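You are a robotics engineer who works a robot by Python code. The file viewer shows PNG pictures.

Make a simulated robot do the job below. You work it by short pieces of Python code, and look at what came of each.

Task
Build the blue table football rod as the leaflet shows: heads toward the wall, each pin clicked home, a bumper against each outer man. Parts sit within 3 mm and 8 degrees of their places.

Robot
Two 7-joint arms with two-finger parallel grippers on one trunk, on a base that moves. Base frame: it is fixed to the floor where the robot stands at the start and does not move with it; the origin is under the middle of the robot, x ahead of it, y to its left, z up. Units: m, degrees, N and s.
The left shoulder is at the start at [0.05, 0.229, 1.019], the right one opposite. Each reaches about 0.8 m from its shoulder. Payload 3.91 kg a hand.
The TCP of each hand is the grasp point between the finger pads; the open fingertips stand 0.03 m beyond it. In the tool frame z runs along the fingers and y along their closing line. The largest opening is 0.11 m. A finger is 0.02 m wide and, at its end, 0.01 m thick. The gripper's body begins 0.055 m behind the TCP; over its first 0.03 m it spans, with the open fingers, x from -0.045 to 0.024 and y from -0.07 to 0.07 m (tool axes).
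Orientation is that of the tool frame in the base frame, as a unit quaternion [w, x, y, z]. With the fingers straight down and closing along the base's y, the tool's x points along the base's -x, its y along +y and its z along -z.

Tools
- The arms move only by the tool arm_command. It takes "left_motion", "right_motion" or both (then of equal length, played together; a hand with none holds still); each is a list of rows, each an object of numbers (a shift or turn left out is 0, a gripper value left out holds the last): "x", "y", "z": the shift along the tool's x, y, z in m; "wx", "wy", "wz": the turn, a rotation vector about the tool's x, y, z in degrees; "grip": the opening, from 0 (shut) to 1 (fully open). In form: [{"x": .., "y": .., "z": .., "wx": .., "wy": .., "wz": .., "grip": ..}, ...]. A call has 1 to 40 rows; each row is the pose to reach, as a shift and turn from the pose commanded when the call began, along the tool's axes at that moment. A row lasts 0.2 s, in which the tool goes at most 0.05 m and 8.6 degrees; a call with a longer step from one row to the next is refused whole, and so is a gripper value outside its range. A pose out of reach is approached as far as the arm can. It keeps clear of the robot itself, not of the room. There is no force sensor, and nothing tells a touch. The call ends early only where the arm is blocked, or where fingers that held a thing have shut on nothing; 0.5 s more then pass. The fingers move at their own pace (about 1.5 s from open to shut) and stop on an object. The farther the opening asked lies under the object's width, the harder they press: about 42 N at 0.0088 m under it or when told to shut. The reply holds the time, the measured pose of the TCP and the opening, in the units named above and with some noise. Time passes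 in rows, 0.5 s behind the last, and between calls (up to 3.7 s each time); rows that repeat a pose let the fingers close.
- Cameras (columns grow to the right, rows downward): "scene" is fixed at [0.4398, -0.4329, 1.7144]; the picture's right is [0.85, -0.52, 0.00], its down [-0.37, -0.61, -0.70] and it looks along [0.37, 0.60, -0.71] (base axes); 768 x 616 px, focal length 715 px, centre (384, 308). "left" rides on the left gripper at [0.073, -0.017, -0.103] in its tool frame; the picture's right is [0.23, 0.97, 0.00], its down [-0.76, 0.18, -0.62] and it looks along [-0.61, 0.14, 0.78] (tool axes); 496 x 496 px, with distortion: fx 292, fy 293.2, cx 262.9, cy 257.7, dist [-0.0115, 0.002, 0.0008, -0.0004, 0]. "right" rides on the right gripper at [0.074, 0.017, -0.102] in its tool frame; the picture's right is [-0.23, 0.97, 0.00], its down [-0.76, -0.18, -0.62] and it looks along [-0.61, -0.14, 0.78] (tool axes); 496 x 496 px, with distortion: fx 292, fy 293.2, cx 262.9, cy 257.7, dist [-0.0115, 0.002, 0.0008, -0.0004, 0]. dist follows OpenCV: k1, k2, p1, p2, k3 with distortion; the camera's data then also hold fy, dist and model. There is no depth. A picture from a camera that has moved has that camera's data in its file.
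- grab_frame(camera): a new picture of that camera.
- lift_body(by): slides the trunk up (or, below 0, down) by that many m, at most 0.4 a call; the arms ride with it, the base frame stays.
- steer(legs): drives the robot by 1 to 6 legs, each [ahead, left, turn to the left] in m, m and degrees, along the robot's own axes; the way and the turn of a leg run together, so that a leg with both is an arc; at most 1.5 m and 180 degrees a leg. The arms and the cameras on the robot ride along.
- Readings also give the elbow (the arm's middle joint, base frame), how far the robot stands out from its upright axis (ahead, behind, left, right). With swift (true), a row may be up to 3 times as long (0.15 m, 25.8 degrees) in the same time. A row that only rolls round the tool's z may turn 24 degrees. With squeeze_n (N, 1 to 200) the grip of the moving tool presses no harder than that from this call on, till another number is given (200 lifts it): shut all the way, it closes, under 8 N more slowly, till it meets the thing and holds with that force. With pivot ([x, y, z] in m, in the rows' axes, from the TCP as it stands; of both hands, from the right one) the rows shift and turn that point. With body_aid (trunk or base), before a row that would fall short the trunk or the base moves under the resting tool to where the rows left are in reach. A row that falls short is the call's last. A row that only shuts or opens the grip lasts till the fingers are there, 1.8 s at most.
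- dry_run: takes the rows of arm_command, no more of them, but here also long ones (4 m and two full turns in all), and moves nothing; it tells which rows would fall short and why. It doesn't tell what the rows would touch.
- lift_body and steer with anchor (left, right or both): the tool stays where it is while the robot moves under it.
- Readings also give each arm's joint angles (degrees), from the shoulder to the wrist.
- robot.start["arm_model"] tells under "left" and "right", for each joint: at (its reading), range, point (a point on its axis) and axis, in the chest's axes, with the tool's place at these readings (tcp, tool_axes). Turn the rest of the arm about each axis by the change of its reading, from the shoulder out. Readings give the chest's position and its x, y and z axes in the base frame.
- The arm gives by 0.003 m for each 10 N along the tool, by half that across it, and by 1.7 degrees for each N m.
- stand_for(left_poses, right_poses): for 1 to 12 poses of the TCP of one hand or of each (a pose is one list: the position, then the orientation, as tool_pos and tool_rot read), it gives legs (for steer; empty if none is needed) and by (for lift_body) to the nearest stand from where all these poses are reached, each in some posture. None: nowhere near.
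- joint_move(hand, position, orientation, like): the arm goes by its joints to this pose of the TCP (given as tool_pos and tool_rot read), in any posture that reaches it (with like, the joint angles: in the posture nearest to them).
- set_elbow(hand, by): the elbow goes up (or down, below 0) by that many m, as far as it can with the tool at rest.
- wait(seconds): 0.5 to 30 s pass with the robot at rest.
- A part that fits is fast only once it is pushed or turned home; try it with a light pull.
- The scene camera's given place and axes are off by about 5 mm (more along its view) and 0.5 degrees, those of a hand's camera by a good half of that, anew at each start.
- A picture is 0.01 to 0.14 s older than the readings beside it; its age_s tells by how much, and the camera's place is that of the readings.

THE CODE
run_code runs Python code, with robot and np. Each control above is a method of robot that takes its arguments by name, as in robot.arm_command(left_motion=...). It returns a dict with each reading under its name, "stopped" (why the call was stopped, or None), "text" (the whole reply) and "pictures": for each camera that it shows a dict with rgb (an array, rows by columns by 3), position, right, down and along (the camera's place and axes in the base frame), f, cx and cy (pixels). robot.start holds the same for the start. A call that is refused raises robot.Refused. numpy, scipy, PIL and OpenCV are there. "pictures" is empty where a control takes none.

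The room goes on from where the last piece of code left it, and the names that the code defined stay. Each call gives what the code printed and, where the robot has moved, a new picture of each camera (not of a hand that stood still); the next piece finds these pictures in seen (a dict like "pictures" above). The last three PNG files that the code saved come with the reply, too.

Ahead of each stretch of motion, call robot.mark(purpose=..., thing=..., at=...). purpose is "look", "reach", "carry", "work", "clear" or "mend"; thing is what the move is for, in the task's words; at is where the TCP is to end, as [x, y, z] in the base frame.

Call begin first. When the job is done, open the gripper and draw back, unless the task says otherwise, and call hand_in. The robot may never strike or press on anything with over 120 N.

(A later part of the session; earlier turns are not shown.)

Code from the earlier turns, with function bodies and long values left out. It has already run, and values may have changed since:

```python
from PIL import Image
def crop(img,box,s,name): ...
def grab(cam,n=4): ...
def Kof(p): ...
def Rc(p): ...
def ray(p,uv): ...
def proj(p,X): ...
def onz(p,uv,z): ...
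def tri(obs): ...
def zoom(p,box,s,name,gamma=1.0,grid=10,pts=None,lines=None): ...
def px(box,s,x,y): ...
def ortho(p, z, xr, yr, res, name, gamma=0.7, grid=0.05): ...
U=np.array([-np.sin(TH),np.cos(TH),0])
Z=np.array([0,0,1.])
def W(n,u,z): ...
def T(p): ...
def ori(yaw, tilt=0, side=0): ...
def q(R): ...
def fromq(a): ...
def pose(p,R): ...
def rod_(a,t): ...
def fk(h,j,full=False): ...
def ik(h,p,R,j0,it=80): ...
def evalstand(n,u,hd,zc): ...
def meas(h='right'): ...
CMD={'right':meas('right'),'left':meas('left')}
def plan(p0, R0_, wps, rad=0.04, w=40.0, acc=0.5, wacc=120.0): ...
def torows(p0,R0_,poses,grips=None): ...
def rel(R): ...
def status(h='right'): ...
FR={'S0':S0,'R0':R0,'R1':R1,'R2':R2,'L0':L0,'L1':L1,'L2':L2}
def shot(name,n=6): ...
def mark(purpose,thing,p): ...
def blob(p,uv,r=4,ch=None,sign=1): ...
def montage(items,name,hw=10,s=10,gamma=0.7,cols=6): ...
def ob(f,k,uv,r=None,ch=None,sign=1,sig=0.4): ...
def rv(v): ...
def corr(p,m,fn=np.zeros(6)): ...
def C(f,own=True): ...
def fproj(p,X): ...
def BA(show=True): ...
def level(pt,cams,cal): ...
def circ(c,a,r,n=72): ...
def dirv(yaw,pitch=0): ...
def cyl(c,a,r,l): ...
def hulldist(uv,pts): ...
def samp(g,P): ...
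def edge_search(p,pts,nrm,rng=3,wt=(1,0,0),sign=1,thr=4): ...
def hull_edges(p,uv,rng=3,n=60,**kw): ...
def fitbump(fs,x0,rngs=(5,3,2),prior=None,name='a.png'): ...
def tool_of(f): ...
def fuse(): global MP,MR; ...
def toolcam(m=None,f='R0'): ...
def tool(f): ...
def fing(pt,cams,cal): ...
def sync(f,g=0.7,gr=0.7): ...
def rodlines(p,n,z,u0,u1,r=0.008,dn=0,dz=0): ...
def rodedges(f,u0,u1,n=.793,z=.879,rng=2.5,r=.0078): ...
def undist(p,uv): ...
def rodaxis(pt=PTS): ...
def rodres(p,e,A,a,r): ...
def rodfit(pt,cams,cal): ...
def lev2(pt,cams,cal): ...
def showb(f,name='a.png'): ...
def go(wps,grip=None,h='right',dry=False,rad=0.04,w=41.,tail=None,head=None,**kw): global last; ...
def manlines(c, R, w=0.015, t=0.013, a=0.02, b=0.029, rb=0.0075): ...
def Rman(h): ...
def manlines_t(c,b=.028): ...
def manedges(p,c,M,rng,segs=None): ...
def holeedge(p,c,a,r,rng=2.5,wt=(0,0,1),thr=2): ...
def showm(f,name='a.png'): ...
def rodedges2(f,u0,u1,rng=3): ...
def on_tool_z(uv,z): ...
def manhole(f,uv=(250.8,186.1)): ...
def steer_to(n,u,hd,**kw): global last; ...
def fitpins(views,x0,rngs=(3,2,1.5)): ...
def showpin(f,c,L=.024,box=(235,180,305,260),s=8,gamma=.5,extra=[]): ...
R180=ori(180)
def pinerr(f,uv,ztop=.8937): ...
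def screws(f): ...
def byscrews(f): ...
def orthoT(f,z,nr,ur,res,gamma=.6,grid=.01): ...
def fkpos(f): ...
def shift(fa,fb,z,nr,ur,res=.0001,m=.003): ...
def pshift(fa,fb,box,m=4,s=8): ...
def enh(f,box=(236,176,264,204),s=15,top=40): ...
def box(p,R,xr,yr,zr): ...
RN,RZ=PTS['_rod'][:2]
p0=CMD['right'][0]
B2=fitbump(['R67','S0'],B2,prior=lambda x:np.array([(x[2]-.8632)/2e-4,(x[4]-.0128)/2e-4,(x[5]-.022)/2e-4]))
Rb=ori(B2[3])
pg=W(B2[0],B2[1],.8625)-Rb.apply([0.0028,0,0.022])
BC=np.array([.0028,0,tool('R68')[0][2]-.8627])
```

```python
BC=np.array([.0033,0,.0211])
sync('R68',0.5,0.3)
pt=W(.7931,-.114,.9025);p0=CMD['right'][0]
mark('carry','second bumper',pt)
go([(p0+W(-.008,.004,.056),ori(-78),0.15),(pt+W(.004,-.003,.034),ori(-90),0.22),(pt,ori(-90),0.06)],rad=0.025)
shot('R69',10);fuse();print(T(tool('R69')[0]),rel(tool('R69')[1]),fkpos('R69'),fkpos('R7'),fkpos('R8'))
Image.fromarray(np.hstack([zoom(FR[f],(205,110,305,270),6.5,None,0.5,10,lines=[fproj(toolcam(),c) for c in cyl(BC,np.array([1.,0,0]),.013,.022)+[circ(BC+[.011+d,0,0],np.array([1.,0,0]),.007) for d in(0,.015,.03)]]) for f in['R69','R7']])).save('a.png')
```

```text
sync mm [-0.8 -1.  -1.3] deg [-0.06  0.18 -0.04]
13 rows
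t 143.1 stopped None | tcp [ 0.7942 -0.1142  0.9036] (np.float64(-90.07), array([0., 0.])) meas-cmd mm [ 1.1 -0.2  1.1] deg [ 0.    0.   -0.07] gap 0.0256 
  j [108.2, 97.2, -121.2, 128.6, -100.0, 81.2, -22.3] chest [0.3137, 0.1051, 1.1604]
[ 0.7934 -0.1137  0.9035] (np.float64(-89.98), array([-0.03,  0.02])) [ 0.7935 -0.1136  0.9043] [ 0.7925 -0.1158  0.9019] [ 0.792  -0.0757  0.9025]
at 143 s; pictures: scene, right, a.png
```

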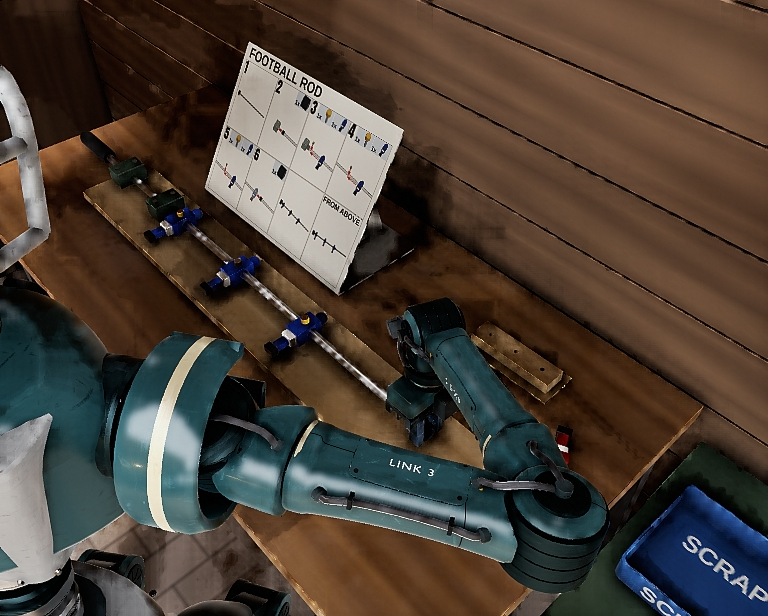

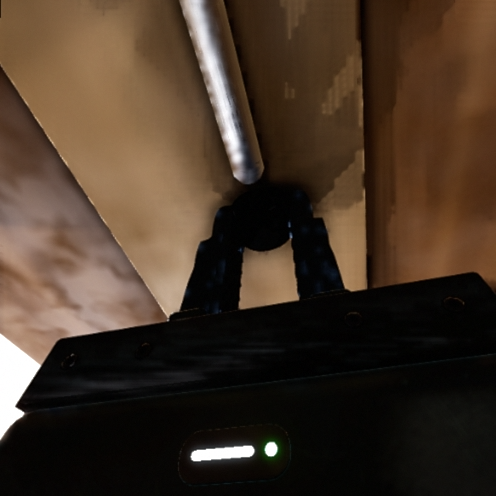

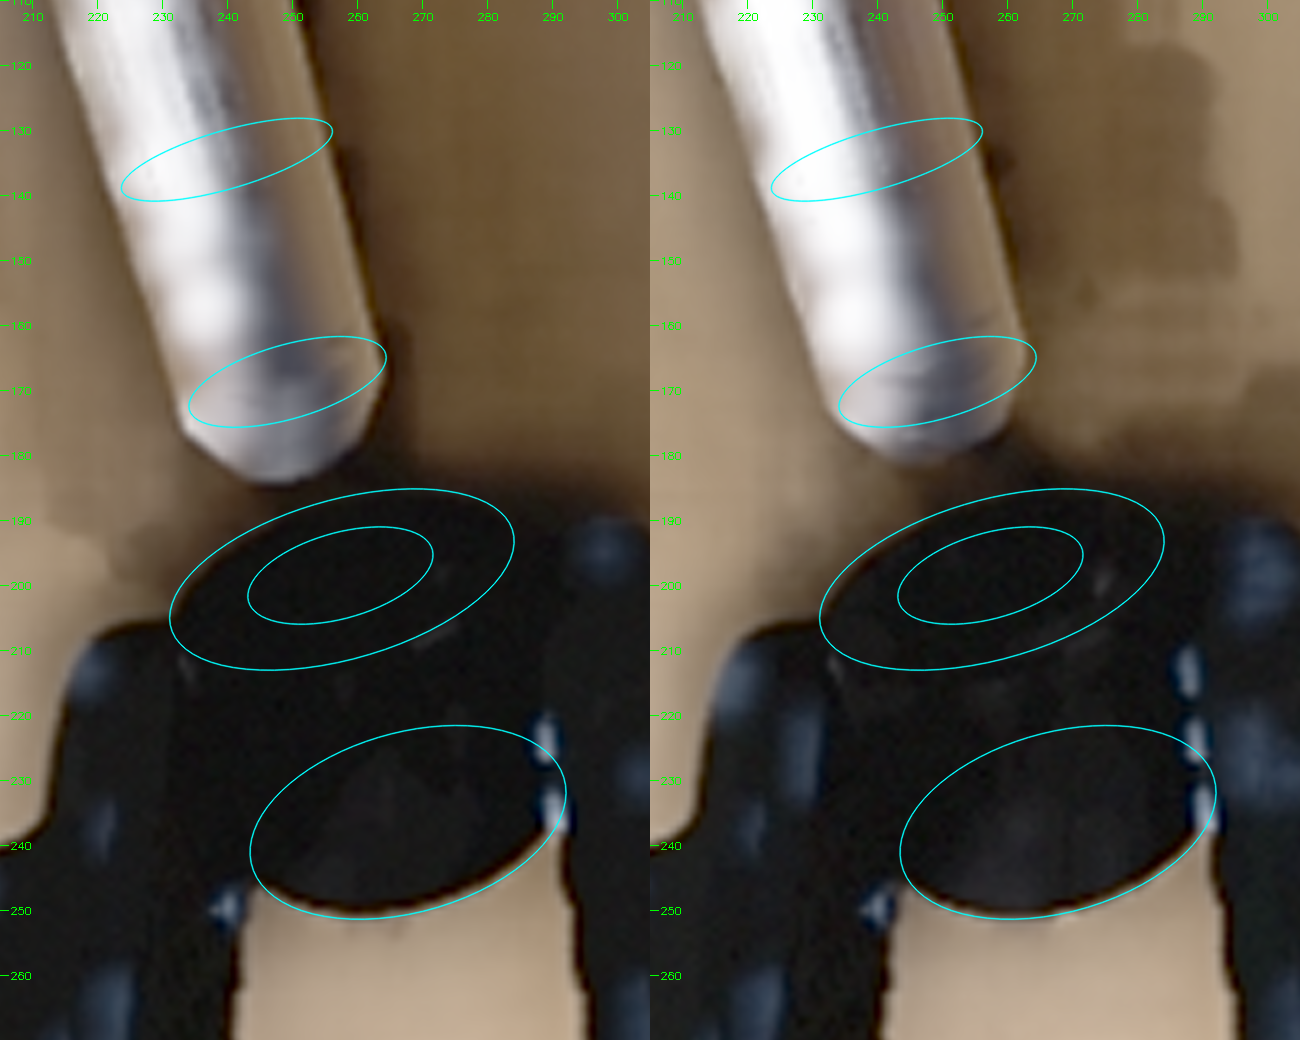

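```python
p0=CMD['right'][0]
pt=p0+W(-.0004,.04,-.0010)
mark('work','second bumper',pt)
go([(p0+W(-.0004,.005,-.0010),ori(-90),0.03,0),(pt,ori(-90),0.03)])
shot('R70');fuse();print(T(tool('R70')[0]),rel(tool('R70')[1]));showb('R70')
```

```text
7 rows
t 145.0 stopped None | tcp [ 0.793  -0.0745  0.9029] (np.float64(-90.14), array([ 0.15, -0.18])) meas-cmd mm [ 0.3 -0.5  1.4] deg [-0.18 -0.15 -0.14] gap 0.0256 
  j [106.6, 88.0, -121.4, 128.1, -98.9, 78.1, -14.1] chest [0.3137, 0.1048, 1.1604]
[ 0.7929 -0.0749  0.9024] (np.float64(-90.12), array([ 0.11, -0.14]))
at 145 s; pictures: scene, right, a.png
```

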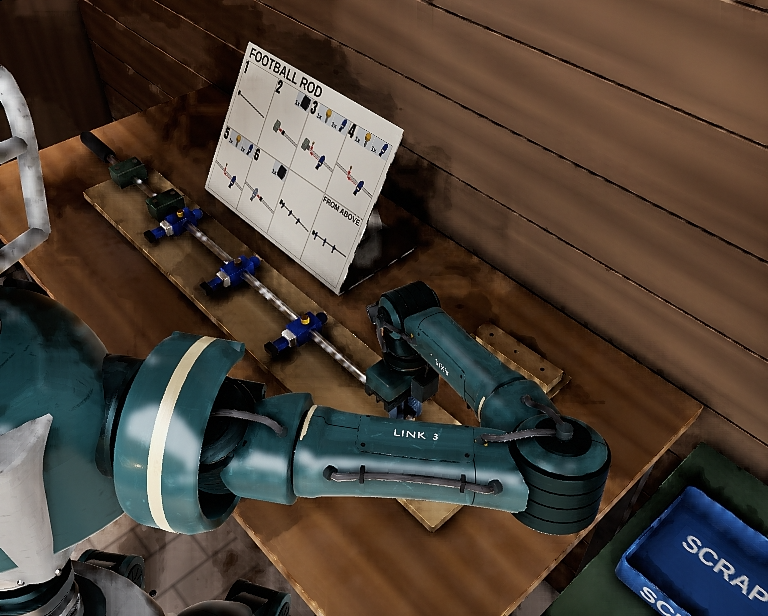

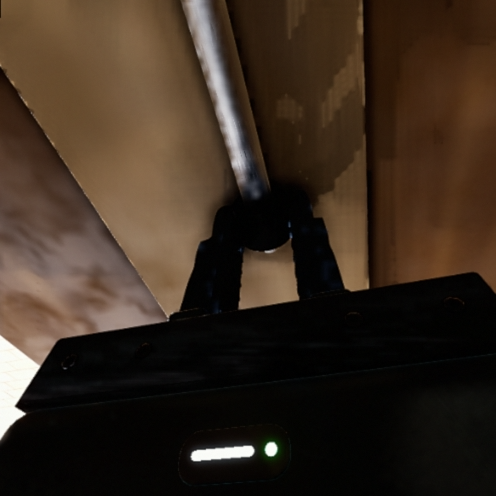

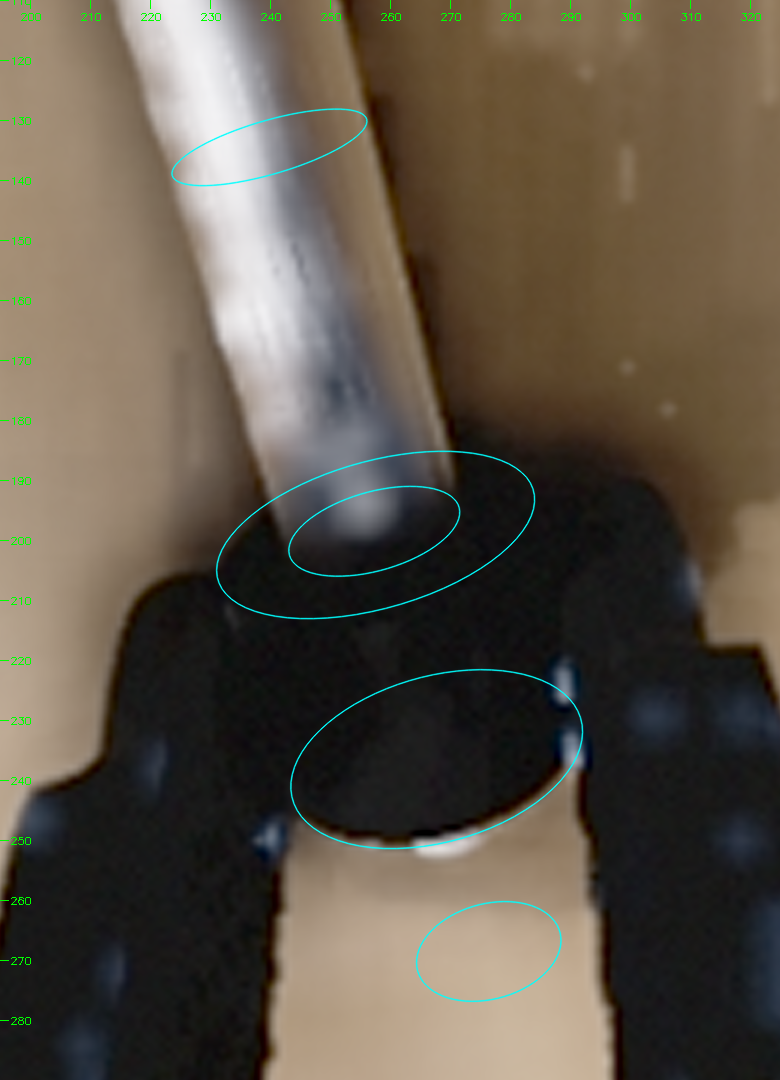

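```python
c=T(CMD['right'][0]);pt=W(c[0]+.0001,.1275,c[2])
mark('work','second bumper',pt)
go([(W(c[0]+.0001,.113,c[2]),ori(-90),0.10,0),(pt,ori(-90),0.02)])
shot('R71',12);fuse();print(T(tool('R71')[0]),rel(tool('R71')[1]),fkpos('R71'))
m3=manlines(W(RN,.1552,RZ),Rman(0),b=.028)
zoom(R71,(160,110,340,290),6,'a.png',0.4,10,lines=[fproj(toolcam(),c) for c in cyl(BC,np.array([1.,0,0]),.013,.022)]+[fproj(C('R71'),l) for l in m3[:1]])
```

```text
14 rows
t 148.0 stopped None | tcp [0.7932 0.1268 0.9032] (np.float64(-89.98), array([-0.09, -0.07])) meas-cmd mm [ 0.4 -0.7  1.7] deg [-0.07  0.09  0.02] gap 0.0256 
  j [101.4, 44.8, -117.1, 108.8, -88.1, 69.6, 6.6] chest [0.3136, 0.1049, 1.1609]
[0.7927 0.1268 0.903 ] (np.float64(-89.92), array([-0.09, -0.09])) [0.7929 0.1277 0.9034]
at 148 s; pictures: scene, right, a.png
```

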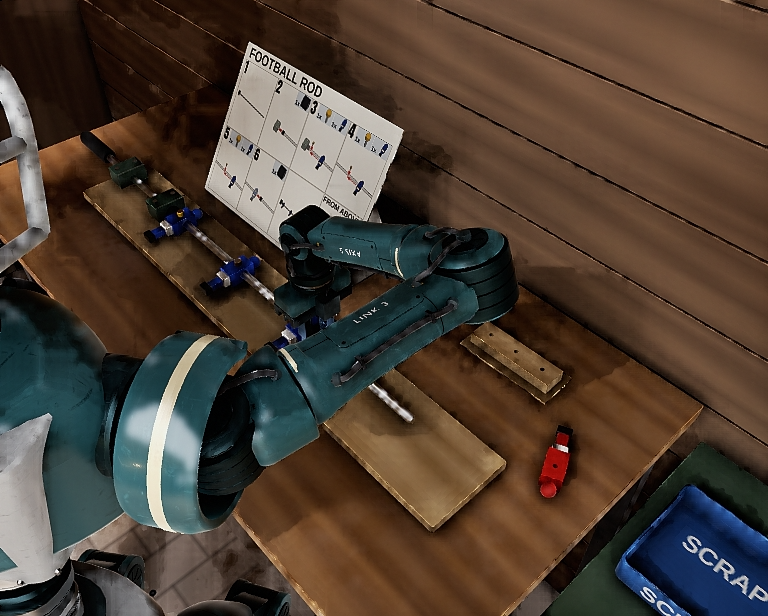

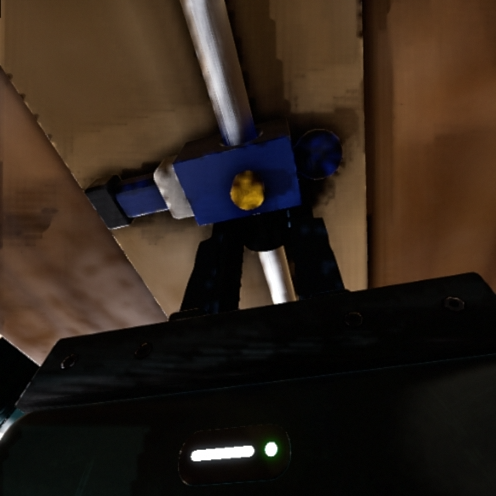

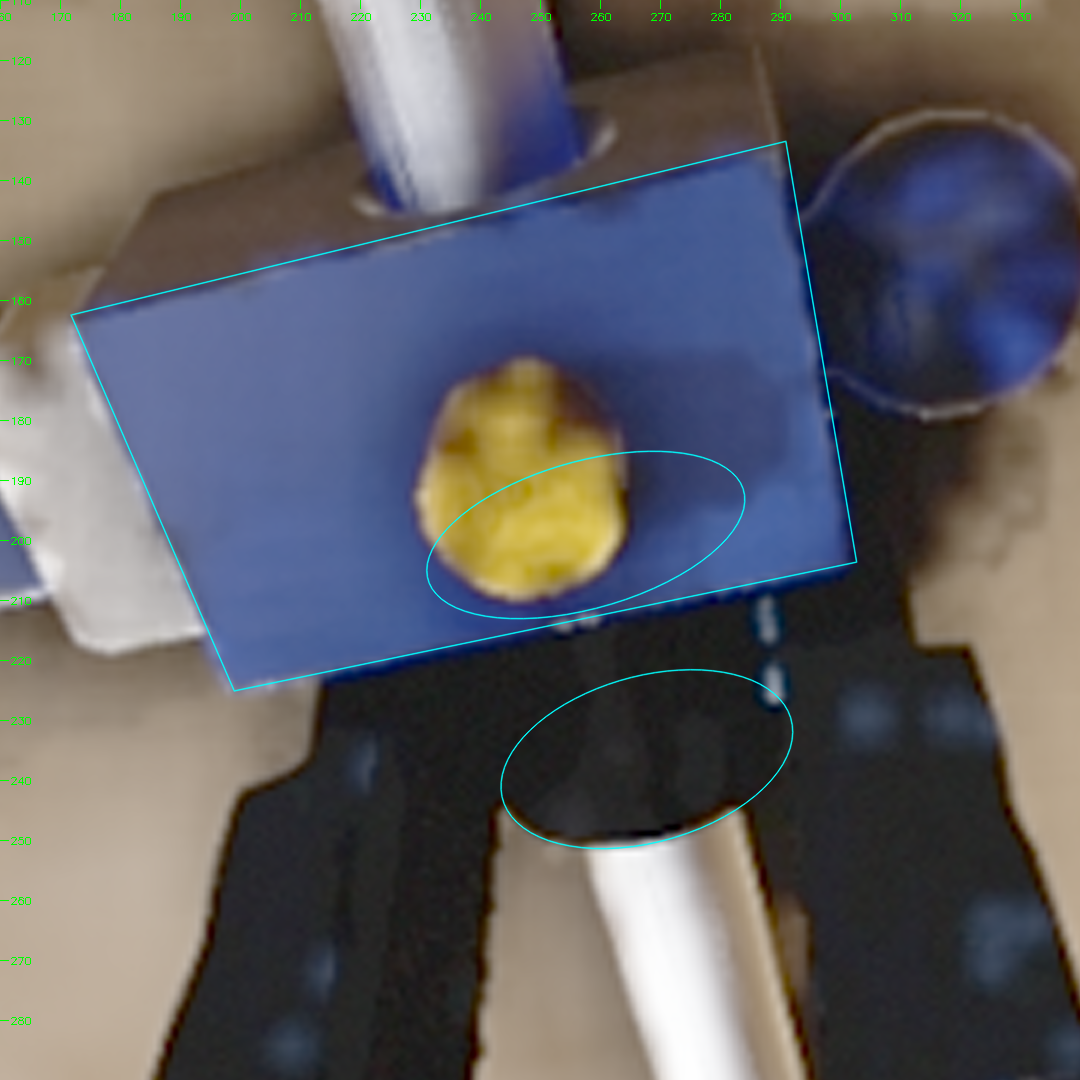

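```python
p0=CMD['right'][0];pe=W(.775,.085,1.03)
mark('clear','second bumper',pe)
go([],head=0.43)
shot('R72',8);fuse()
go([(p0+W(0,-.004,.05),ori(-90),0.12),(pe,ori(-90),0.18)],grip=lambda p:1.0 if p[2]>.945 else None,rad=.02)
shot('R73',20);fuse();shot('S4',16);shot('L7',16)
b2=cyl(W(RN,.1292,RZ),U,.013,.022);b1=cyl(W(RN,.5512,RZ),U,.013,.022)
c=fproj(C('R73'),W(RN,.14,RZ))[0].astype(int);print(c)
bx=(c[0]-60,max(0,c[1]-50),c[0]+50,max(0,c[1]-50)+100)
Image.fromarray(np.hstack([zoom(R73,bx,6,None,.45,10),zoom(R73,bx,6,None,.45,10,lines=[fproj(C('R73'),l) for l in b2])])).save('a.png')
zoom(S4,(120,170,380,400),5,'b.png',.55,20)
Image.fromarray(np.hstack([zoom(FR[f],(150,130,300,280),4.4,None,.33,10,lines=[fproj(C(f),l) for l in b1] if k else None) for f,k in[('R31',0),('R31',1)]])).save('c.png')
```

```text
1 rows
t 148.5 stopped None | tcp [0.7946 0.1281 0.9042] (np.float64(-89.82), array([-0.02, -0.16])) meas-cmd mm [1.8 0.6 2.7] deg [-0.16  0.02  0.18] gap 0.0474 
  j [101.4, 44.7, -117.0, 108.6, -88.0, 69.6, 6.5] chest [0.3137, 0.1051, 1.1609]
7 rows
t 150.4 stopped None | tcp [0.7756 0.0849 1.0289] (np.float64(-89.9), array([0., 0.])) meas-cmd mm [ 0.6 -0.1 -1.1] deg [0.  0.  0.1] gap 0.1096 
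  j [117.6, 54.8, -110.8, 118.7, -75.2, 84.6, 5.3] chest [0.3138, 0.1052, 1.1601]
[270  61]
at 150 s; pictures: scene, right, a.png, b.png, c.png
```

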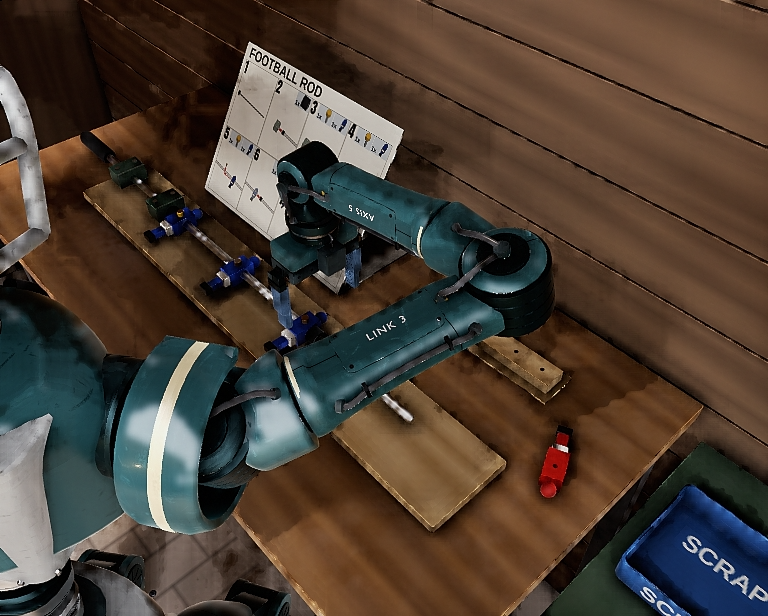

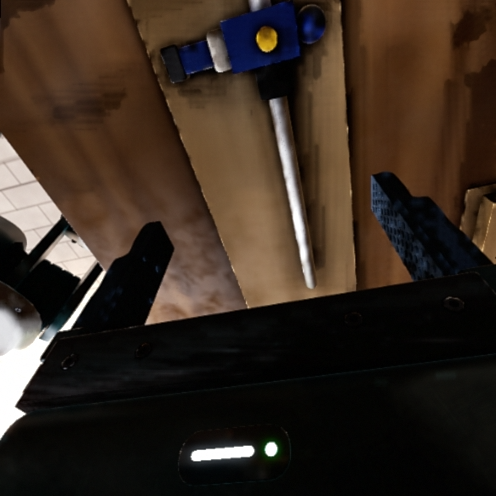

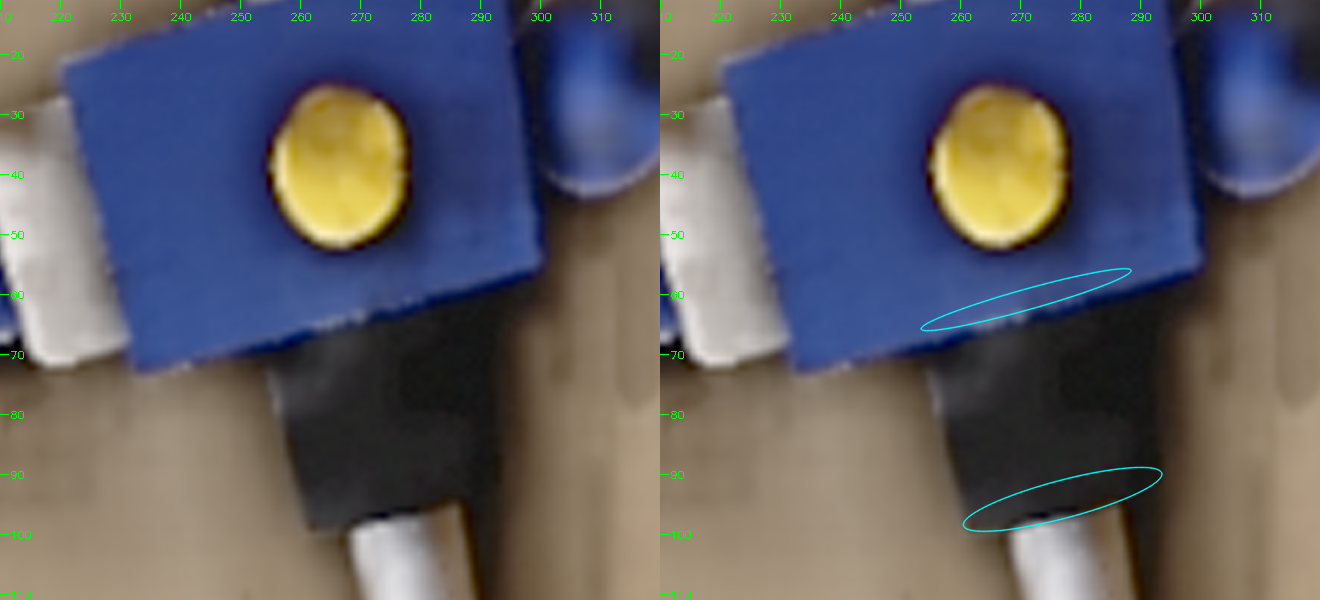

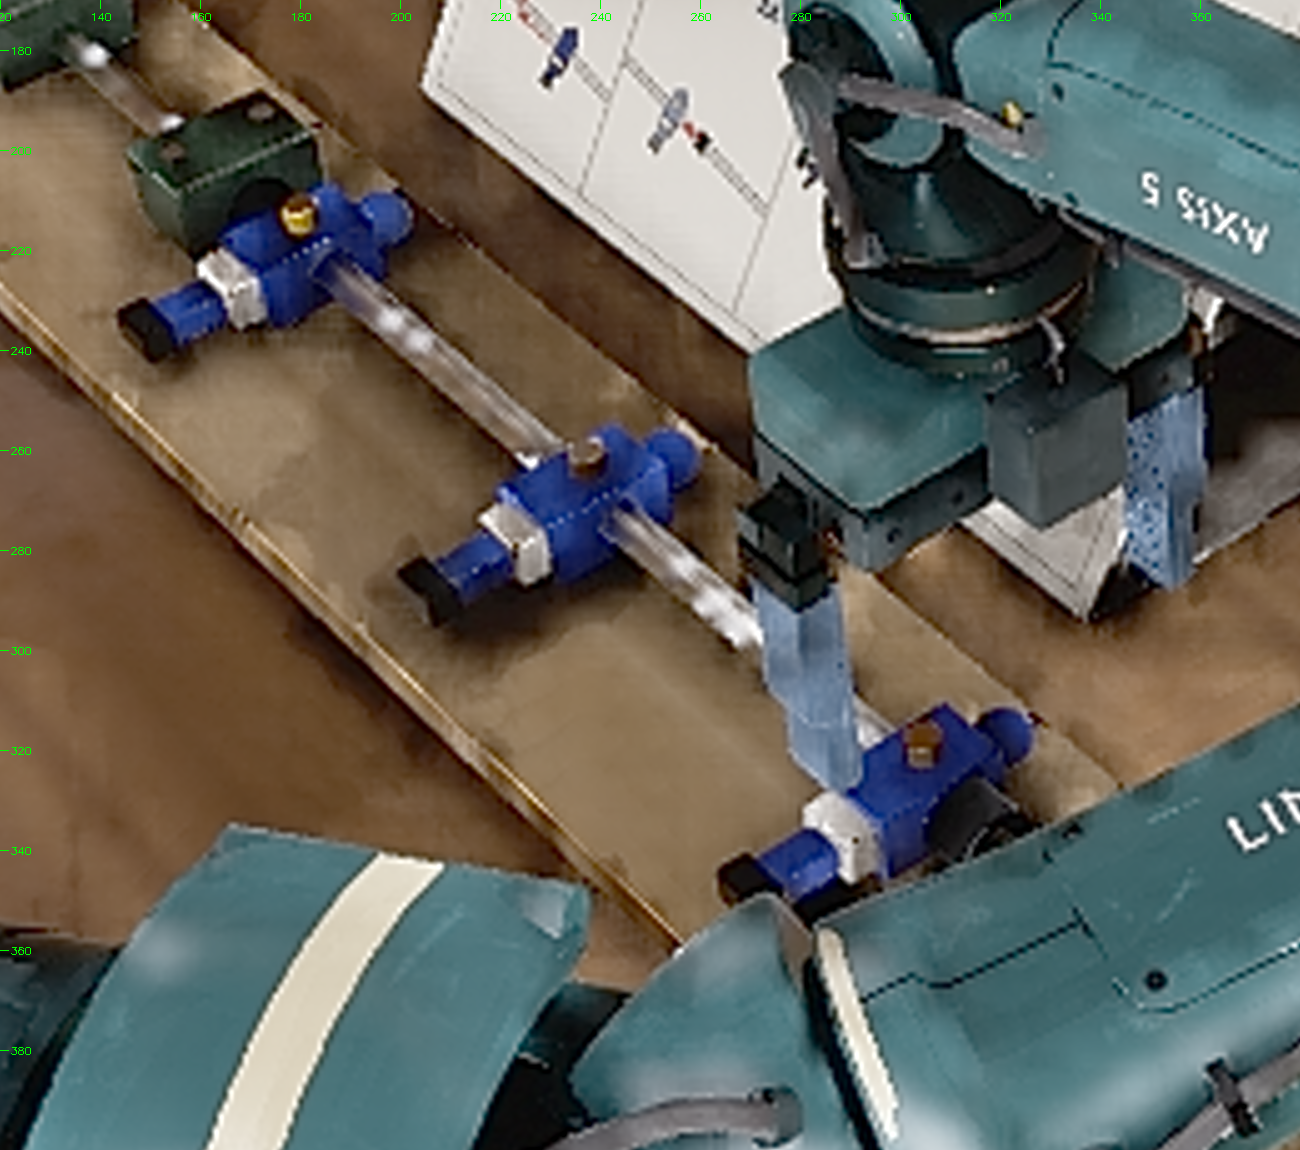

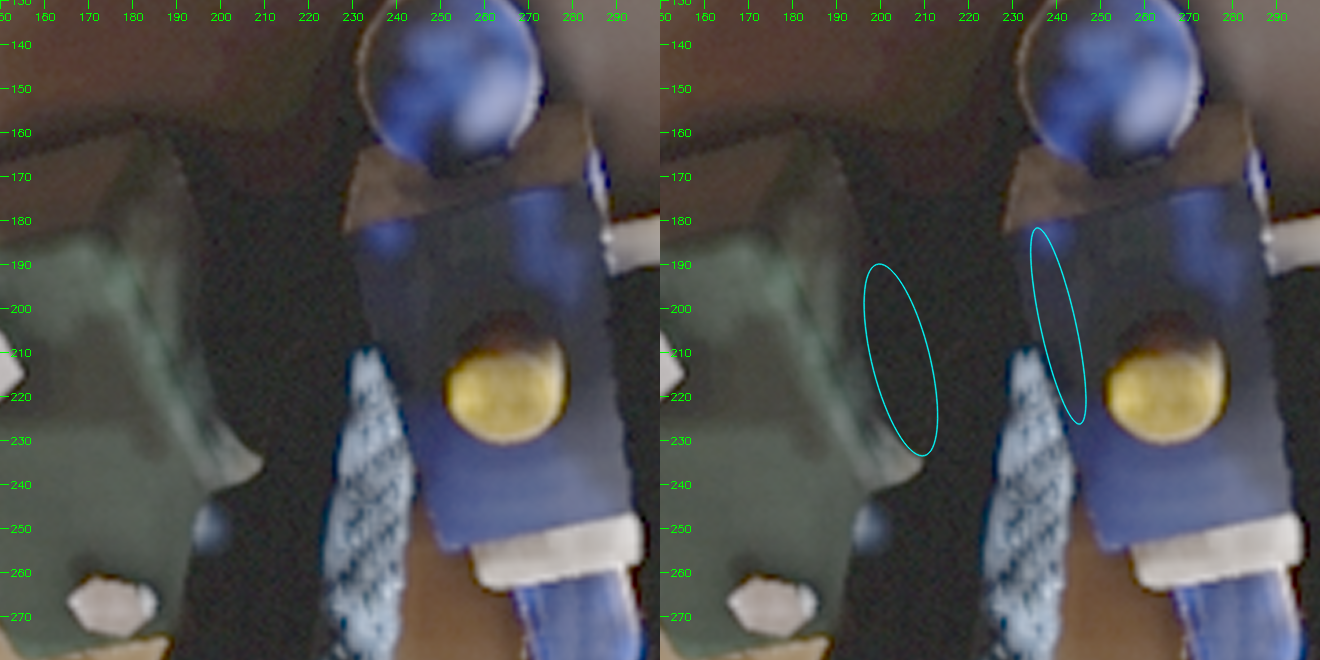

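Request:
hand_in()

```text
Handed in.
```

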